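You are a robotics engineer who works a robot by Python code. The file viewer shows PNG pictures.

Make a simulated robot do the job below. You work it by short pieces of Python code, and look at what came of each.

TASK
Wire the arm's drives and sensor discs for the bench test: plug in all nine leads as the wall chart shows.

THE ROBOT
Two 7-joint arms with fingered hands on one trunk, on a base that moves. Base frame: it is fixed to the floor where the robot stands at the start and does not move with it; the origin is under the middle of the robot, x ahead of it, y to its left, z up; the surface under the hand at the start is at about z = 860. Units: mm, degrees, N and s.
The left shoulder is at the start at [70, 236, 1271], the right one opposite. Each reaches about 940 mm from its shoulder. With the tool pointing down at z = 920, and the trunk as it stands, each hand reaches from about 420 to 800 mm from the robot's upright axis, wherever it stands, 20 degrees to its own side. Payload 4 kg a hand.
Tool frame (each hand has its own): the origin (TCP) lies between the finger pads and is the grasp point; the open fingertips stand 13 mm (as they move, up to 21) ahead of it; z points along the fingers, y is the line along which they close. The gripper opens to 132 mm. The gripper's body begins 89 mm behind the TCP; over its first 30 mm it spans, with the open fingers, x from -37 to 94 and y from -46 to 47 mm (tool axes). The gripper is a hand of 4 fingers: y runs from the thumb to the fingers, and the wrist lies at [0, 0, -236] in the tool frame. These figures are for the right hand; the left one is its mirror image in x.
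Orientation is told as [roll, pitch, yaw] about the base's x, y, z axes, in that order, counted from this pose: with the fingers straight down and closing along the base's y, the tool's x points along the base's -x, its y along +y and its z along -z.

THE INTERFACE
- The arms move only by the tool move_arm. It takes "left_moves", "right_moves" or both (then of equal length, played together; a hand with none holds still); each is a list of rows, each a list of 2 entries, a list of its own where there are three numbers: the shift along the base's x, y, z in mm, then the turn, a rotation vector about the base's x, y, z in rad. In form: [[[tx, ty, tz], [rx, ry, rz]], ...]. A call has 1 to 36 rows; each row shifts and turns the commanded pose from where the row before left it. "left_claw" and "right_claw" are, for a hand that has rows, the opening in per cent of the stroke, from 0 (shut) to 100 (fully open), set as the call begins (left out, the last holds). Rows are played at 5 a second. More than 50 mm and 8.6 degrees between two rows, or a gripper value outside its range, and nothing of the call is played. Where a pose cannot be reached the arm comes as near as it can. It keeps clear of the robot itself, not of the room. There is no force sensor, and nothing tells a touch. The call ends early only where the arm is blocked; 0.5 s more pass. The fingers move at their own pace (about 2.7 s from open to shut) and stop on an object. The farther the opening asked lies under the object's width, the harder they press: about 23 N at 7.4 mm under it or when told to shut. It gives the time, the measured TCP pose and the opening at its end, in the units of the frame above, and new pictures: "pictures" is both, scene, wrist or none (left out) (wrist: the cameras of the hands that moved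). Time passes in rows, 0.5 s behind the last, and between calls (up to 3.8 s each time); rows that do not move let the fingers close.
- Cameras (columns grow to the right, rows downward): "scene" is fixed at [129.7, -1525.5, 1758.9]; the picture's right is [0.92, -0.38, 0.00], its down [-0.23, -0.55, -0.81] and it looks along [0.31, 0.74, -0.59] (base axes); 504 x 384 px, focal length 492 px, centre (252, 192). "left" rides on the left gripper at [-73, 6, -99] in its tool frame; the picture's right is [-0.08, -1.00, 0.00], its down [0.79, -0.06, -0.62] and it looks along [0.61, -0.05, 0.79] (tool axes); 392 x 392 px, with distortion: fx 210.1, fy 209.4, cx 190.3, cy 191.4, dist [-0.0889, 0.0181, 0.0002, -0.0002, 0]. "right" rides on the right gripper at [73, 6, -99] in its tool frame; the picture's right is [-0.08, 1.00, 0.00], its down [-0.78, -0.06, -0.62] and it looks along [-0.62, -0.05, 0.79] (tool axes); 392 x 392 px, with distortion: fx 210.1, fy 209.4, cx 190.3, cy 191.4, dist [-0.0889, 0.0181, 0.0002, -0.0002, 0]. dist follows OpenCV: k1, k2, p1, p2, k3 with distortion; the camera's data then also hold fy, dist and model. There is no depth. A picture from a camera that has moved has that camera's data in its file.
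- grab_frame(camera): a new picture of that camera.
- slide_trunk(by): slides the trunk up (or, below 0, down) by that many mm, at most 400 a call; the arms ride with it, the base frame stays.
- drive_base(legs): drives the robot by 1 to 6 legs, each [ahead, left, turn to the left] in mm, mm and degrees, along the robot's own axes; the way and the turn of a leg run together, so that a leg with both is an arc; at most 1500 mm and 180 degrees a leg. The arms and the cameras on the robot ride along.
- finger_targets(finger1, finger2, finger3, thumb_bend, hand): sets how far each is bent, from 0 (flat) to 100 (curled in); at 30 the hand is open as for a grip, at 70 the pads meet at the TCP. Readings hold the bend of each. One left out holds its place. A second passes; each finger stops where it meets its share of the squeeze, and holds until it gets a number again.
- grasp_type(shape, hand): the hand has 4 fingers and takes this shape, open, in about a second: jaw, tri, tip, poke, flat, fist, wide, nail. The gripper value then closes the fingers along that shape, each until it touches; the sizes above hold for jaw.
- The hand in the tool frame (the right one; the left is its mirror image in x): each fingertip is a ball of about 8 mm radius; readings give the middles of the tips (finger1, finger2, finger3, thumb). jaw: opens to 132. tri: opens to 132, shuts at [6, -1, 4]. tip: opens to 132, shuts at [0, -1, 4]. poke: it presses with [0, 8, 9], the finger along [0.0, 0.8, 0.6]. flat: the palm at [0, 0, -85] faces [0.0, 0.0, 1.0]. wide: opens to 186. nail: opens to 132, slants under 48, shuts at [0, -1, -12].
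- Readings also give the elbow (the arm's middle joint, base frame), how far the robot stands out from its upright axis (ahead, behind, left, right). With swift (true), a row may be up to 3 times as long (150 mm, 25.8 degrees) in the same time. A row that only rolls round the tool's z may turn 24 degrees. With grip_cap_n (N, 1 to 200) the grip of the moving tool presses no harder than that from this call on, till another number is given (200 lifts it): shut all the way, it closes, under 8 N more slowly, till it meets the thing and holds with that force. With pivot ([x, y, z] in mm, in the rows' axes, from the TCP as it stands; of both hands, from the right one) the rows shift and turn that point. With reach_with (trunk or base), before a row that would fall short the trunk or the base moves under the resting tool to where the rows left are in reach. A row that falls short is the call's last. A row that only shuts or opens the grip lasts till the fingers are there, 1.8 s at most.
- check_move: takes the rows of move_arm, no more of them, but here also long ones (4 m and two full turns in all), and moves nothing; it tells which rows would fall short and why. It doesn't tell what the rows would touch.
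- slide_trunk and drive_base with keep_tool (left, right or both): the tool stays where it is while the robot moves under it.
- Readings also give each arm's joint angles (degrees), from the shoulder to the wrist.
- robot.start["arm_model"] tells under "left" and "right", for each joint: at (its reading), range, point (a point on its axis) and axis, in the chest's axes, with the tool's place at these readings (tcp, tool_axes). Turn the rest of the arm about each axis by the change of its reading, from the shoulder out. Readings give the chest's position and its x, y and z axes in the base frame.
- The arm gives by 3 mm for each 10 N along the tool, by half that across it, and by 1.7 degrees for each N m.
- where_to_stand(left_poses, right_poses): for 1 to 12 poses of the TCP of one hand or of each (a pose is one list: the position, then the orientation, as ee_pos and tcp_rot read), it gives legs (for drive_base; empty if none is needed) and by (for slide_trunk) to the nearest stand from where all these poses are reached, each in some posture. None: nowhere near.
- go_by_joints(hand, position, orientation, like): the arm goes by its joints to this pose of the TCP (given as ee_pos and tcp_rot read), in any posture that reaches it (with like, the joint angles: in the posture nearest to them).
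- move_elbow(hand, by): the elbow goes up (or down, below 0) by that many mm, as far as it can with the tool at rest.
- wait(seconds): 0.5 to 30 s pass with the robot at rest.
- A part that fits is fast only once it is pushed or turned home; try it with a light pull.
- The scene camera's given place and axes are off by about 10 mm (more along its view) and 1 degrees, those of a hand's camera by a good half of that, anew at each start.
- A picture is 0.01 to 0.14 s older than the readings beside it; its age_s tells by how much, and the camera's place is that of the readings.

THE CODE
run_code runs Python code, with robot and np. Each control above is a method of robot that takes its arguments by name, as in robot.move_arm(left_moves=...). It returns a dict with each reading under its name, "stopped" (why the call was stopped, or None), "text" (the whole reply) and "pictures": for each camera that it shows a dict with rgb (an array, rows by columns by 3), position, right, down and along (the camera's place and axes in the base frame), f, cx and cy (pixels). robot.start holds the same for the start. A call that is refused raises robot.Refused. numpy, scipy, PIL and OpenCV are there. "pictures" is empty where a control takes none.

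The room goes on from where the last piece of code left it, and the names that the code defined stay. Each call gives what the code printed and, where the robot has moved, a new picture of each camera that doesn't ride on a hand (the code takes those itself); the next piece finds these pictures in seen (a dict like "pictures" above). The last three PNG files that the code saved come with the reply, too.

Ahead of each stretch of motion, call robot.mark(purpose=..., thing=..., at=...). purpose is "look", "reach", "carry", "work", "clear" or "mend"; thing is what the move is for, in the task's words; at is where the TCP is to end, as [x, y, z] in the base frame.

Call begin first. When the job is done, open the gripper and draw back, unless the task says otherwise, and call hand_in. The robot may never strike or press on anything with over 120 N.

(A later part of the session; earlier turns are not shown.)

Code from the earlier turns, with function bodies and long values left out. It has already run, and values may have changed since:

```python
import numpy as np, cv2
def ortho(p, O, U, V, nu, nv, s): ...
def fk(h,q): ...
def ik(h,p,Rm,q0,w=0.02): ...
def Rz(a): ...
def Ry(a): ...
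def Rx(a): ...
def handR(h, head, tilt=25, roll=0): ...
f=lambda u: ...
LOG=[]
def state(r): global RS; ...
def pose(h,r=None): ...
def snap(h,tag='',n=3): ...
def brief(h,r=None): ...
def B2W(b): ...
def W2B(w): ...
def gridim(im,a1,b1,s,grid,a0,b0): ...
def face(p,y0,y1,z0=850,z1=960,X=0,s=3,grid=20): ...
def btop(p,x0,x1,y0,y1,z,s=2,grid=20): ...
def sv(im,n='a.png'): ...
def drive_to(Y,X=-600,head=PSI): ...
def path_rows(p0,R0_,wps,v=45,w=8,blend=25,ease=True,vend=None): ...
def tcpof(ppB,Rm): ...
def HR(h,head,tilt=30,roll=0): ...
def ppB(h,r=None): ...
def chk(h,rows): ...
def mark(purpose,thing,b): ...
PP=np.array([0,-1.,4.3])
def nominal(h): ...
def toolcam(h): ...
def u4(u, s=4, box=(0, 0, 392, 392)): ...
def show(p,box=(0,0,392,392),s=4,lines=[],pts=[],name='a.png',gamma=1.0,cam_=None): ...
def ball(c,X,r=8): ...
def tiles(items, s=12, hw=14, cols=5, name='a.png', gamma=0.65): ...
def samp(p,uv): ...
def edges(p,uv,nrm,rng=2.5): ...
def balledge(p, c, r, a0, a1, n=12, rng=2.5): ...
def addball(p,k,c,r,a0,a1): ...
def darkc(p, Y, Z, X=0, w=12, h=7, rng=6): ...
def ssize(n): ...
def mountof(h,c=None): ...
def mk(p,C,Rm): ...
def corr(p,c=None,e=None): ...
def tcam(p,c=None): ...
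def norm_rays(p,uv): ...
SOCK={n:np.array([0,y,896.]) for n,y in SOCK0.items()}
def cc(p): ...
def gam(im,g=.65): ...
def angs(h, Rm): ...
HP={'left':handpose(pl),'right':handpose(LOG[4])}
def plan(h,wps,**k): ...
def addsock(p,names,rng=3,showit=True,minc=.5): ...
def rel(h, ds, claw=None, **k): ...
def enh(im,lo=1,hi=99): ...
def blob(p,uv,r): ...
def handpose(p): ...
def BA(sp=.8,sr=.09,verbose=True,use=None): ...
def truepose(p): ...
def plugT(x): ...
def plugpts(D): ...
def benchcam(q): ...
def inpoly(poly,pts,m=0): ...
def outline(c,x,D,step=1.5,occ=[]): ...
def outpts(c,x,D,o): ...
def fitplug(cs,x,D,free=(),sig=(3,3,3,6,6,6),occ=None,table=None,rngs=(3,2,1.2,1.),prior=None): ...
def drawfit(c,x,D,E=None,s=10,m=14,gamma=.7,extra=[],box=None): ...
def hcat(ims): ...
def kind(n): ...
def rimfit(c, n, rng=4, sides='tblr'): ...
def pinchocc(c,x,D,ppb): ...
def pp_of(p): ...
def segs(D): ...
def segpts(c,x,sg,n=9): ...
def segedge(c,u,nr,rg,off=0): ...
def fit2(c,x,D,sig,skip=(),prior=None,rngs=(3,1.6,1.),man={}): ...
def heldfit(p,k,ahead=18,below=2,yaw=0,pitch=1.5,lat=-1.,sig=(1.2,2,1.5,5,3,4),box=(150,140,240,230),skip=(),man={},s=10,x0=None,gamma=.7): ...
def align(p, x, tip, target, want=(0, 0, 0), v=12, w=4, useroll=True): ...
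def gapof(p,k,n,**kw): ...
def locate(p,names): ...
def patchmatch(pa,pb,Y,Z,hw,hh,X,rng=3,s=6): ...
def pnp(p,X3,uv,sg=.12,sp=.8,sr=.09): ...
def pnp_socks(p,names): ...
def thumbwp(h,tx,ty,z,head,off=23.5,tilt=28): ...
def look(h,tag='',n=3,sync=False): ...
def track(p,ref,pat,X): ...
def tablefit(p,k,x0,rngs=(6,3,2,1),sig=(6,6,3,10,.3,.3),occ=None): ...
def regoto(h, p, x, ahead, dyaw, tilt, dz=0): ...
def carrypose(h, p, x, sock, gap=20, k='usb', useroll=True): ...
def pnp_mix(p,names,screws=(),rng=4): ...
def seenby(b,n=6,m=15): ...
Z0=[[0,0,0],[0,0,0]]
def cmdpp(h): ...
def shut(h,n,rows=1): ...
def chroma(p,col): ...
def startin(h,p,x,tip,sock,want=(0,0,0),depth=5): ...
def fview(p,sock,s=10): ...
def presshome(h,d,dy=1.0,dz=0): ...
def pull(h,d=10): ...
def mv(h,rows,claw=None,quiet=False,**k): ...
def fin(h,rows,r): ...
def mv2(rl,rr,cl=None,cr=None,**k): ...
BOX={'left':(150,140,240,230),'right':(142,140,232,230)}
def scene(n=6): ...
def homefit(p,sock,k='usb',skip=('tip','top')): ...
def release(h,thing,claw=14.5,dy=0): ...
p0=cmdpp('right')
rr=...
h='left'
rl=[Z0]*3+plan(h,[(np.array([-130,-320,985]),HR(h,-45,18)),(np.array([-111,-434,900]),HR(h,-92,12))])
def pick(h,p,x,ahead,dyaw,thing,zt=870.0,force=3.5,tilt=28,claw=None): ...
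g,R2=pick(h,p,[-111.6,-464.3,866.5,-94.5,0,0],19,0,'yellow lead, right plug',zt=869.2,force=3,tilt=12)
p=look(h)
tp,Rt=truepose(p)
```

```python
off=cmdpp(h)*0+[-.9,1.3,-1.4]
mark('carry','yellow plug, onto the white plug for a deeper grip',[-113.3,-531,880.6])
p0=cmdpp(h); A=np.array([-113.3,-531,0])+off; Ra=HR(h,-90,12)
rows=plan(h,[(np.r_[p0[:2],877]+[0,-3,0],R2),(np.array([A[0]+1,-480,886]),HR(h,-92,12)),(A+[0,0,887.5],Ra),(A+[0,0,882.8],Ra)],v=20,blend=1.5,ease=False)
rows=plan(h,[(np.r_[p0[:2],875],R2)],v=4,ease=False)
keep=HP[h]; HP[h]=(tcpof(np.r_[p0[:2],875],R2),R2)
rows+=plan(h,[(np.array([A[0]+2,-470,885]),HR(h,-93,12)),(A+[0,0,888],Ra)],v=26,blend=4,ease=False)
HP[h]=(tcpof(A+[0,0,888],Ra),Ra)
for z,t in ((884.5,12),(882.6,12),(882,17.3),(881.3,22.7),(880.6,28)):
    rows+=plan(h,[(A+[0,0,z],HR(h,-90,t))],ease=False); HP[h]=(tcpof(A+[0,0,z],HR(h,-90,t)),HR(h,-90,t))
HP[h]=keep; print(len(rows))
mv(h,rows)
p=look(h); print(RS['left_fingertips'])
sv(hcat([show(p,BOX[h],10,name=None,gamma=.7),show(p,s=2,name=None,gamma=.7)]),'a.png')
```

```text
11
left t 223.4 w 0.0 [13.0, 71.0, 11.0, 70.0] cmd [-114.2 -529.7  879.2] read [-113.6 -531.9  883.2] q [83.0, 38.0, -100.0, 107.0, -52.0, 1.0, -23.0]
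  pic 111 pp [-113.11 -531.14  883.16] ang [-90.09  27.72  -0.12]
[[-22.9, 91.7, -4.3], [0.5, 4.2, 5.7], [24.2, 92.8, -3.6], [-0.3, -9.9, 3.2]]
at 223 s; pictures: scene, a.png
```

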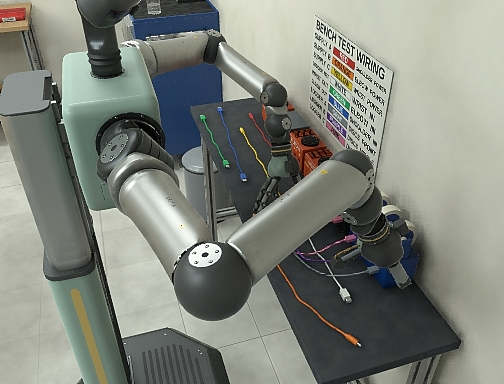

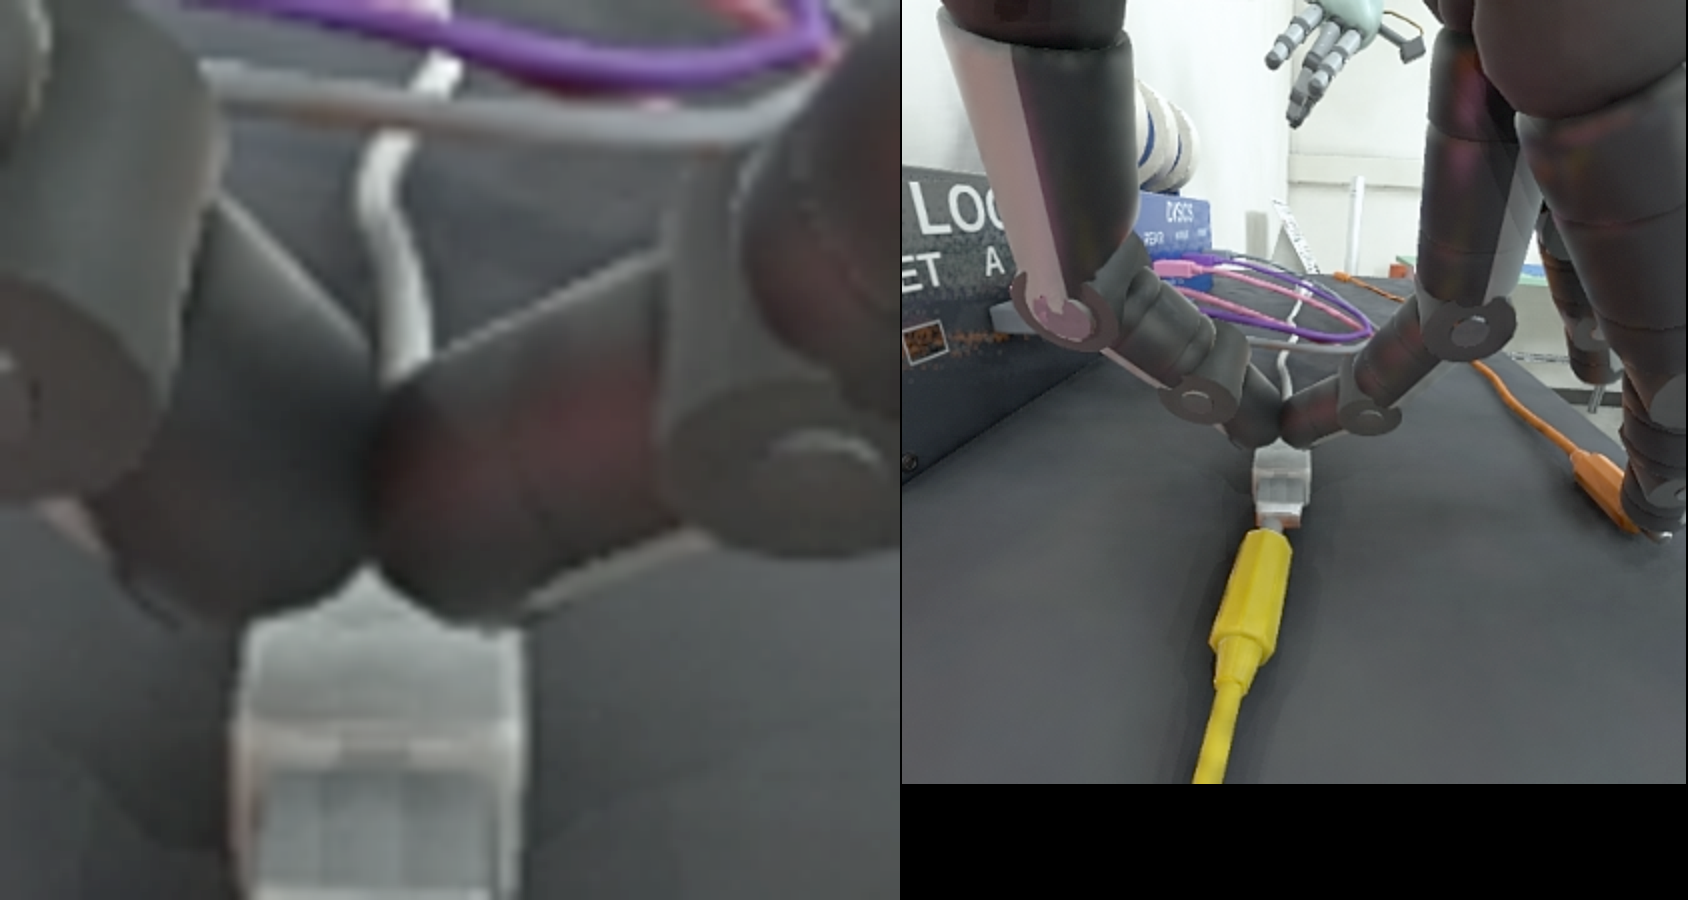

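```python
sv(gam(btop(cc(p),-135,-90,-545,-440,866.5,s=11,grid=5)),'b.png')
mark('mend','yellow lead, right plug: take it with the nails',[-111,-470,900])
mv(h,plan(h,[(cmdpp(h)+[0,8,16],HR(h,-90,26)),(np.array([-111.5,-470,900]),HR(h,-92,12))],v=22,blend=6))
r=state(robot.grasp_type(shape='nail',hand=h)); print(r['left_bend'],r['left_fingertips'])
mv(h,[Z0],17)
p=look(h); print(RS['left_fingertips'])
sv(show(p,s=3,gamma=.65,name=None),'a.png')
tp,Rt=truepose(p); im=ortho(cc(p),tp+Rt@[0,-80,-70],Rt[:,1],Rt[:,2],160,95,9); sv(gridim(gam(im,.55),80,70,9,10,-80,-25),'c.png')
```

```text
left t 224.9 w 0.0 [14.0, 71.0, 11.0, 70.0] cmd [-111.5 -470.   900. ] read [-113.  -473.1  898.3] q [93.0, 34.0, -104.0, 108.0, -66.0, 2.0, -19.0]
[1.0, 33.0, 3.0, 32.0] [[-23.4, 101.8, -12.9], [0.5, 69.0, 6.3], [23.2, 100.1, -10.1], [0.7, -68.8, 6.7]]
left t 228.9 w 23.3 [2.0, 69.0, 3.0, 52.0] cmd [-111.5 -470.   900. ] read [-112.7 -473.1  898.1] q [93.0, 34.0, -104.0, 108.0, -66.0, 2.0, -19.0]
  pic 112 pp [-111.38 -472.92  898.25] ang [-91.99  11.86  -0.22]
[[-23.2, 101.3, -9.9], [0.4, 19.0, -11.0], [22.6, 100.7, -9.3], [0.3, -21.5, -13.0]]
at 229 s; pictures: scene, b.png, a.png, c.png
```

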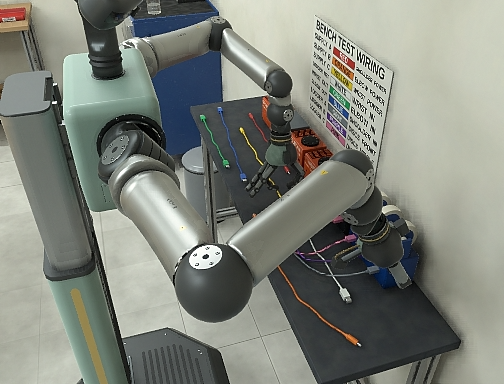

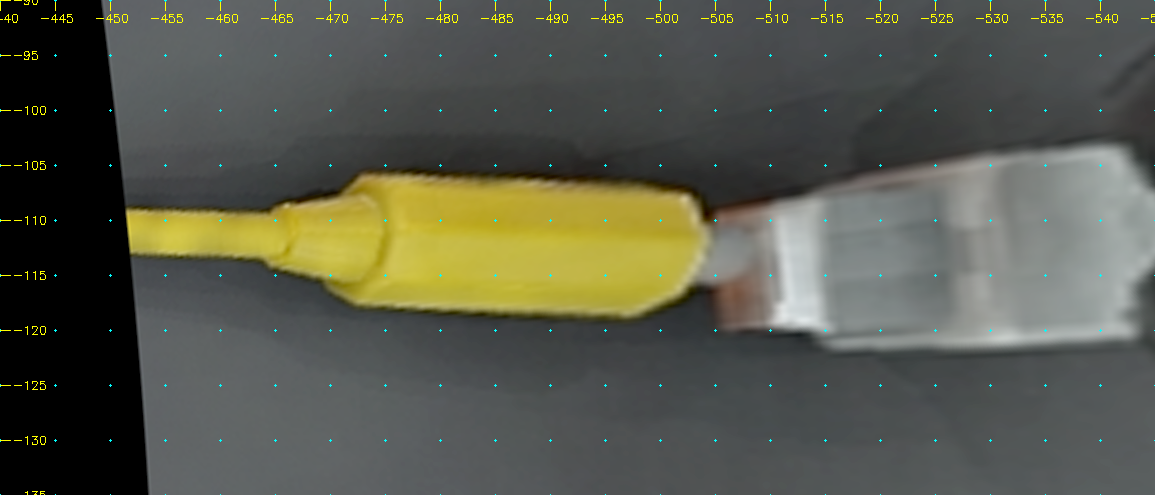

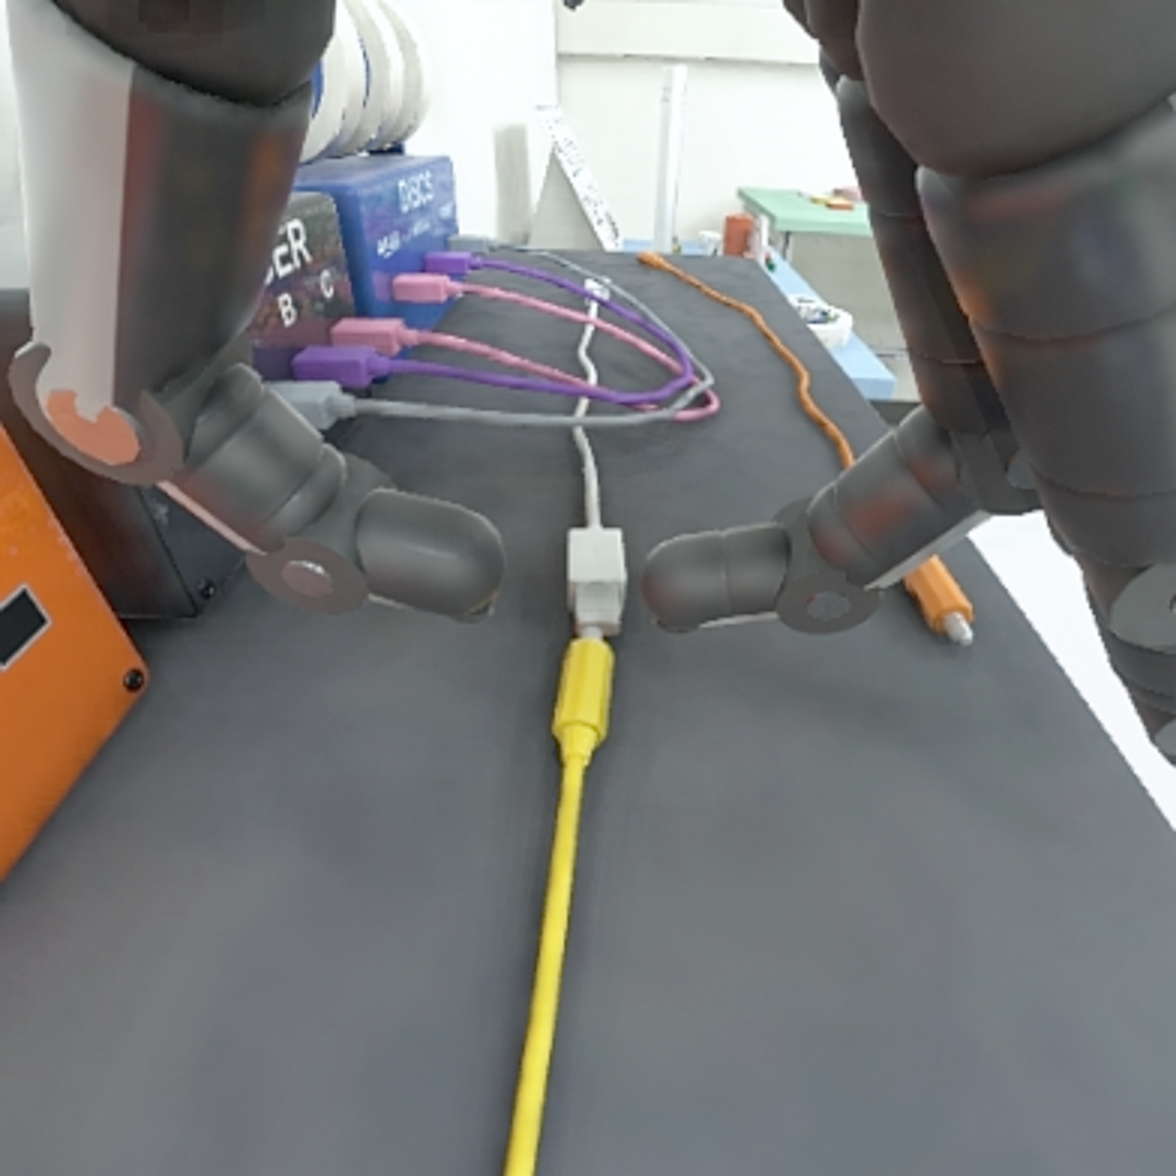

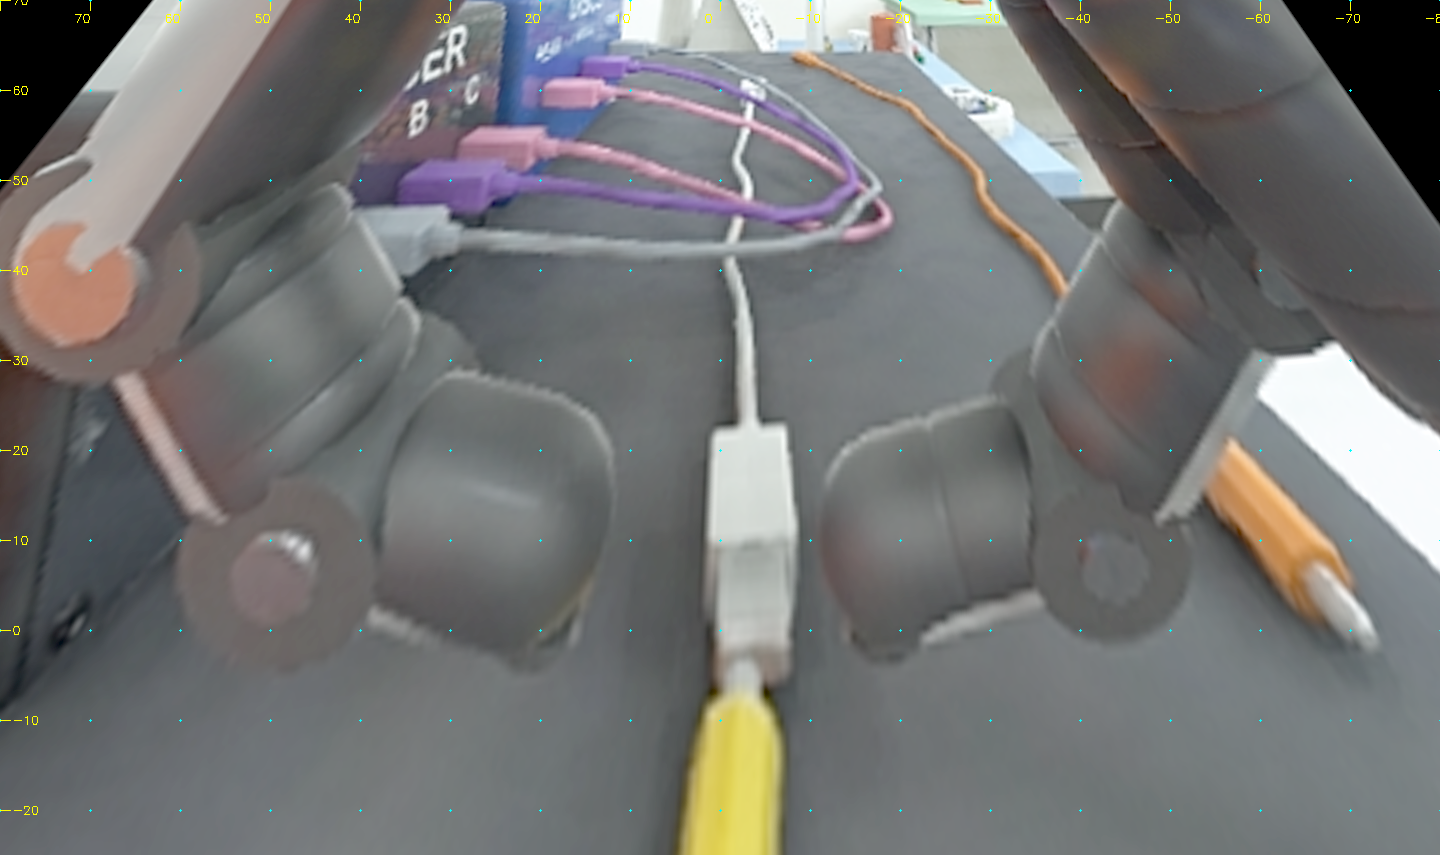

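```python
def setPP(s): PP[:]=[0,-1.2,-12] if s=='nail' else [0,-1,4.3]
setPP('nail'); pnp_mix(p,['WR_IN'],[])
print(cmdpp(h),pp_of(p),benchcam(cc(p))['position'])
sv(np.vstack([gam(btop(cc(p),-130,-95,-530,-455,zz,s=16,grid=5)) for zz in (866.5,872.6)]),'b.png')
for rr_ in (3,-3):
    R_=HR(h,-90,10,rr_); print(rr_,(R_@(np.array([-23,102,-11])-PP)).round(1))
```

```text
pnp {'WR_IN': [0.03, -0.0]} sd [0.65 0.55 0.49] pp [-110.03 -468.76  914.65]
[-111.18184882 -466.6200838   915.94380589] [-110.0280517  -468.75931727  914.65111218] [-117.2873218  -384.09073675  978.59189458]
3 [-100.7   30.5  -10.4]
-3 [-101.2   30.5    0.4]
at 229 s; pictures: b.png
```

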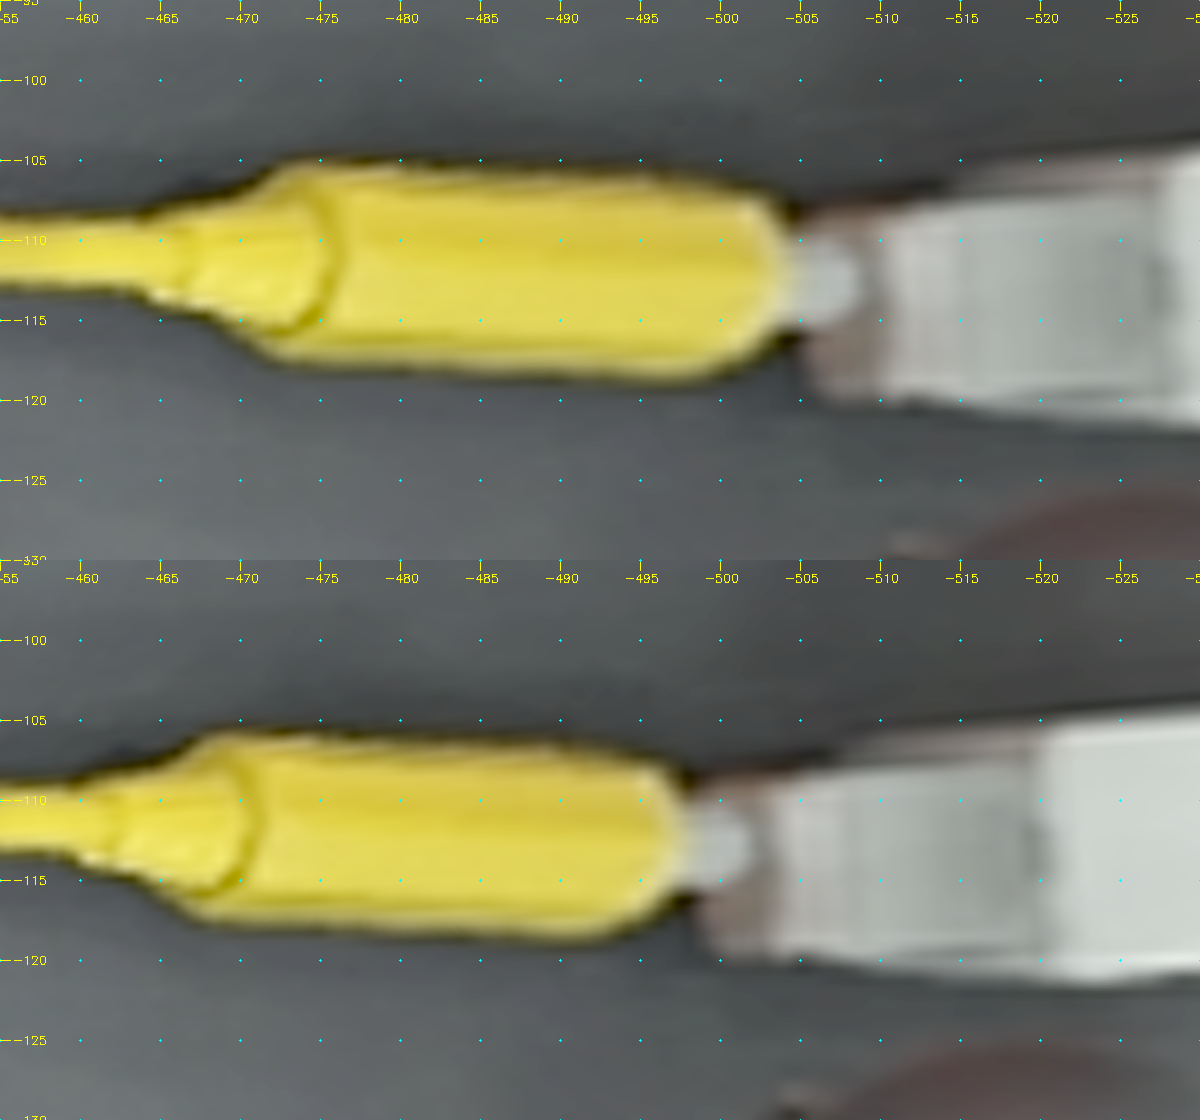

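```python
def npick(h,p,x,thing,ahead=20.5,dyaw=5,tilt=10,roll=2.5,zt=869.5,force=5,claw=None):
    s=1 if h=='left' else -1; x=np.array(x,float); hd=x[3]-s*dyaw
    tp,Rt=truepose(p); pb=pp_of(p); want=x[:3]+Rz(x[3])@[-ahead,0,0]+Rz(hd)@[0,.6*s,0]; want[2]=zt
    R2=HR(h,hd,tilt,-s*roll)@Rt.T@HP[h][1]; g=cmdpp(h)+want-pb
    mark('reach',thing,g)
    mv(h,plan(h,[(g+[0,0,14],R2),(g,R2)],v=14,blend=6),claw)
    shut(h,force); return g,R2
NB={'left':(150,165,240,255),'right':(142,165,232,255)}
g,R2=npick(h,p,[-112.4,-497.7,866.5,-92,0,0],'yellow lead, right plug')
pa=look(h); print(RS['left_fingertips'])
mark('carry','yellow lead plug to WRIST POWER',SOCK['WR_P']+[-52,0,6])
rel(h,[(0,0,3),(0,0,4)])
p=look(h); print(RS['left_fingertips'])
sv(hcat([show(q,NB[h],10,name=None,gamma=.7) for q in (pa,p)]),'a.png')
```

```text
left t 230.4 w 22.7 [2.0, 69.0, 1.0, 52.0] cmd [-112.2 -475.1  870.8] read [-111.6 -476.2  870. ] q [89.0, 29.0, -107.0, 101.0, -64.0, 2.0, -26.0]
left t 231.9 w 6.4 [8.0, 74.0, 9.0, 89.0] cmd [-112.2 -475.1  870.8] read [-113.3 -476.7  870.5] q [89.0, 29.0, -107.0, 101.0, -65.0, 2.0, -25.0]
  pic 113 pp [-112.33 -476.17  870.53] ang [-96.97  10.06  -2.63]
[[-22.9, 96.7, -6.8], [0.1, 10.1, -11.7], [22.8, 94.5, -6.1], [0.2, -14.2, -13.6]]
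left t 232.8 w 5.6 [13.0, 74.0, 17.0, 89.0] cmd [-112.2 -475.1  877.8] read [-111.8 -475.5  876.3] q [89.0, 29.0, -107.0, 101.0, -65.0, 3.0, -25.0]
  pic 114 pp [-111.29 -475.21  876.52] ang [-96.98  10.13  -2.55]
[[-22.9, 90.2, -2.1], [0.3, 9.7, -10.5], [22.8, 87.2, 0.0], [0.2, -14.2, -13.6]]
at 233 s; pictures: scene, a.png
```

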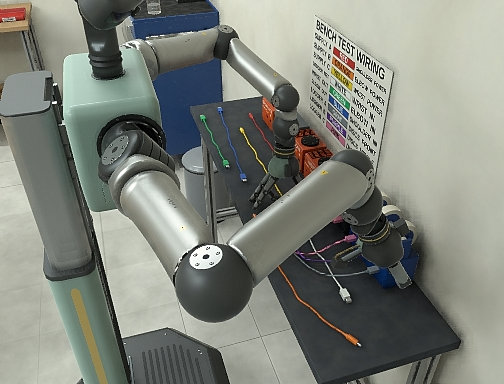

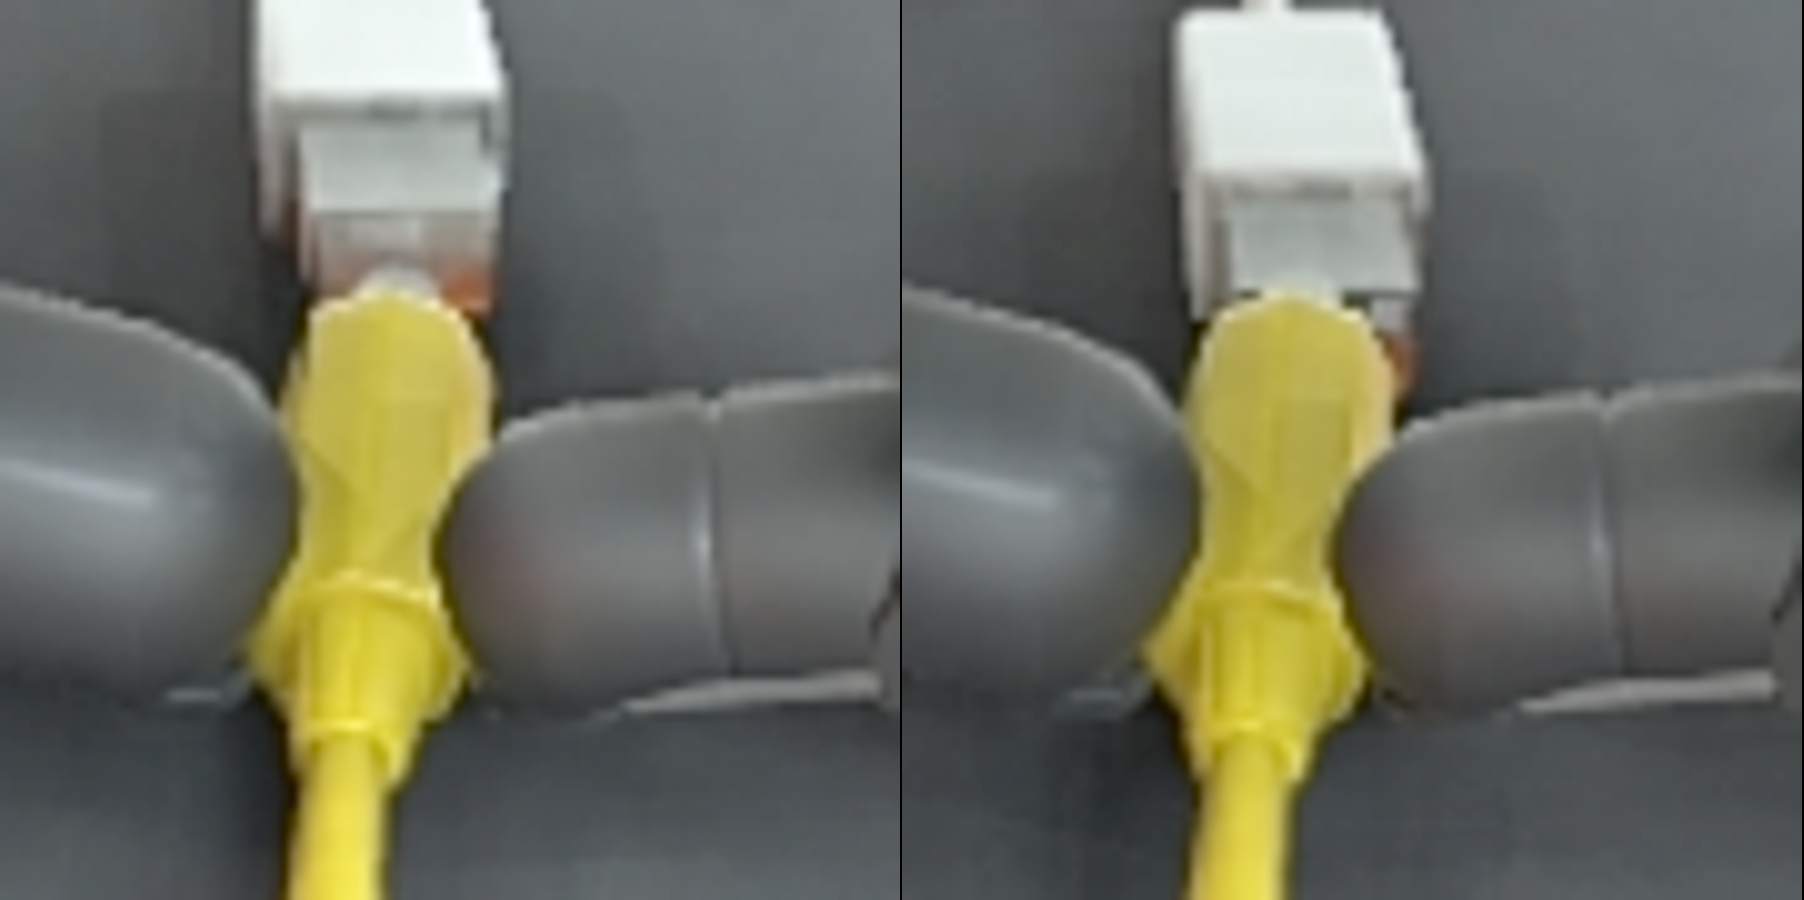

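```python
pa=p
mv(h,[Z0]*3,0,grip_cap_n=20)
p=look(h); print(RS['left_fingertips'])
sv(hcat([show(q,NB[h],10,name=None,gamma=.7) for q in (pa,p)]),'a.png')
```

```text
left t 233.8 w 4.2 [15.0, 74.0, 24.0, 89.0] cmd [-112.2 -475.1  877.8] read [-111.8 -475.4  876.4] q [89.0, 29.0, -107.0, 101.0, -65.0, 3.0, -25.0]
  pic 115 pp [-111.29 -475.1   876.66] ang [-96.98  10.13  -2.53]
[[-23.3, 89.4, -1.7], [0.3, 9.7, -10.5], [22.5, 80.4, 2.8], [0.2, -14.2, -13.6]]
at 234 s; pictures: scene, a.png
```

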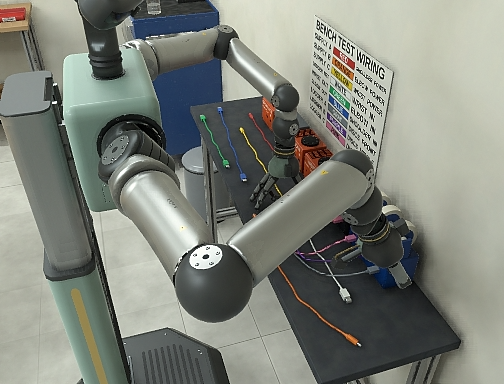

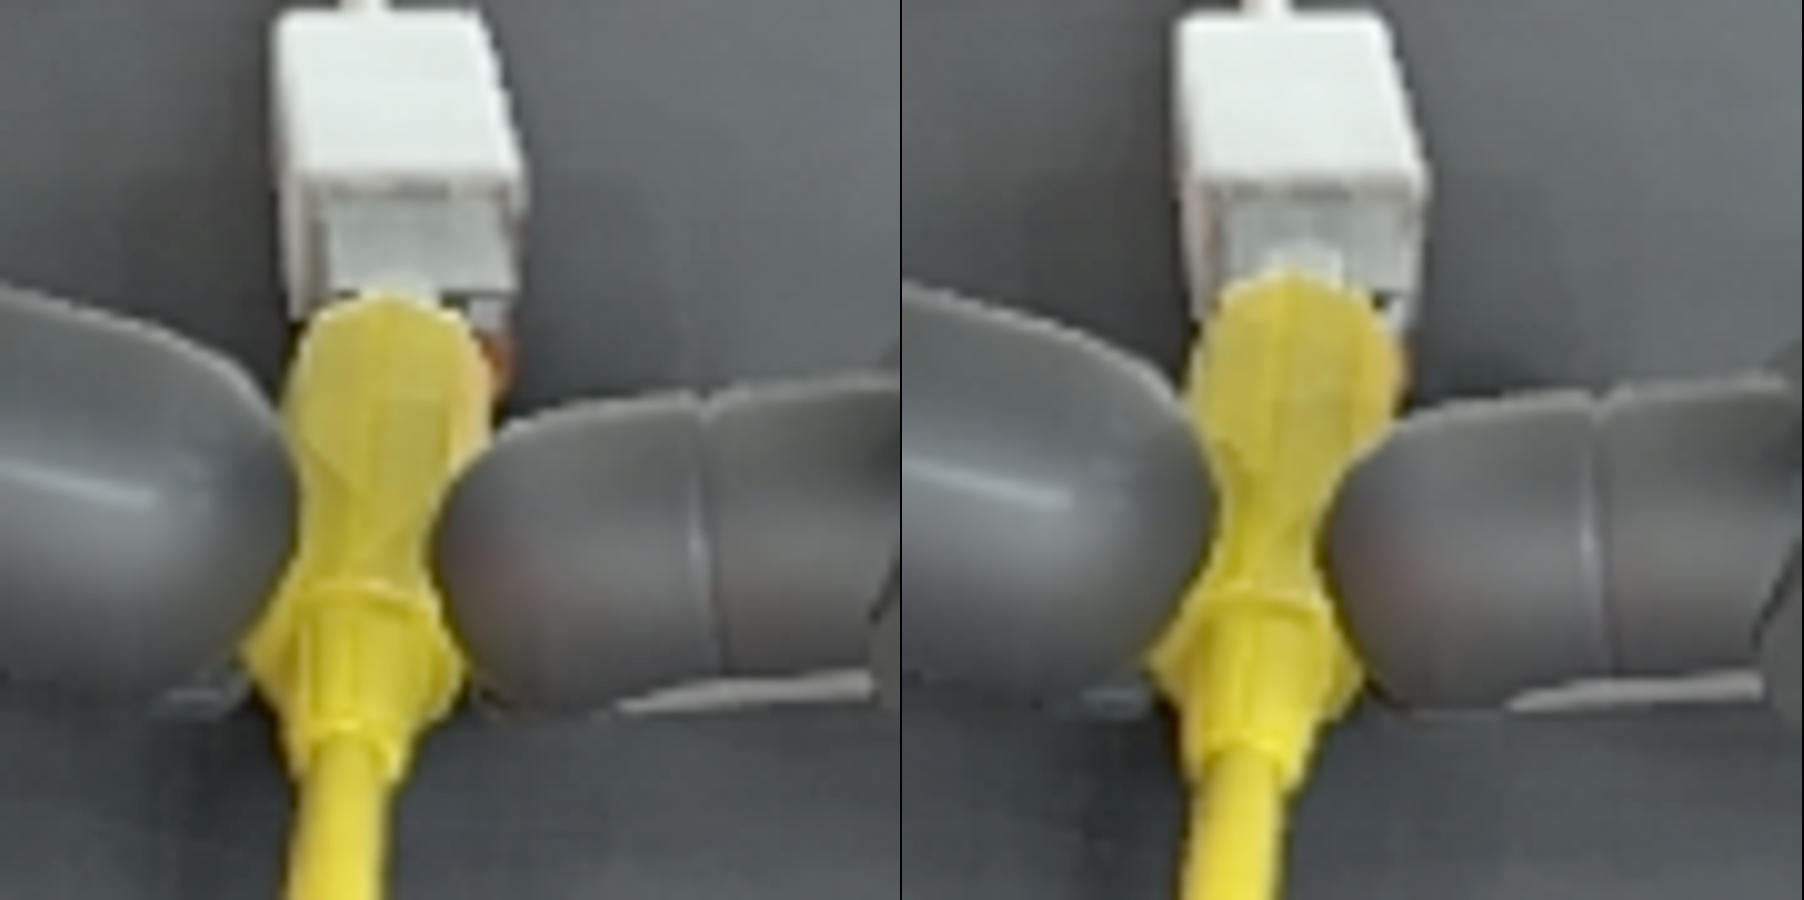

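```python
r=state(robot.finger_targets(hand=h,finger1=0,finger3=0)); print(r[h+'_bend'],r[h+'_fingertips'])
pa=p; p=look(h)
sv(hcat([show(q,NB[h],10,name=None,gamma=.7) for q in (pa,p)]),'a.png')
sv(np.vstack([gam(btop(cc(LOG[71]),-160,-130,-520,-460,866.5,s=20,grid=5)),gam(btop(cc(LOG[74]),-122,-92,-492,-432,866.5,s=20,grid=5))]),'b.png')
```

```text
[2.0, 74.0, 0.0, 90.0] [[-23.9, 102.2, -11.3], [0.3, 9.7, -10.5], [23.9, 102.5, -12.9], [0.2, -14.2, -13.6]]
  pic 116 pp [-111.37 -475.08  876.54] ang [-96.93  10.14  -2.45]
at 235 s; pictures: scene, a.png, b.png
```

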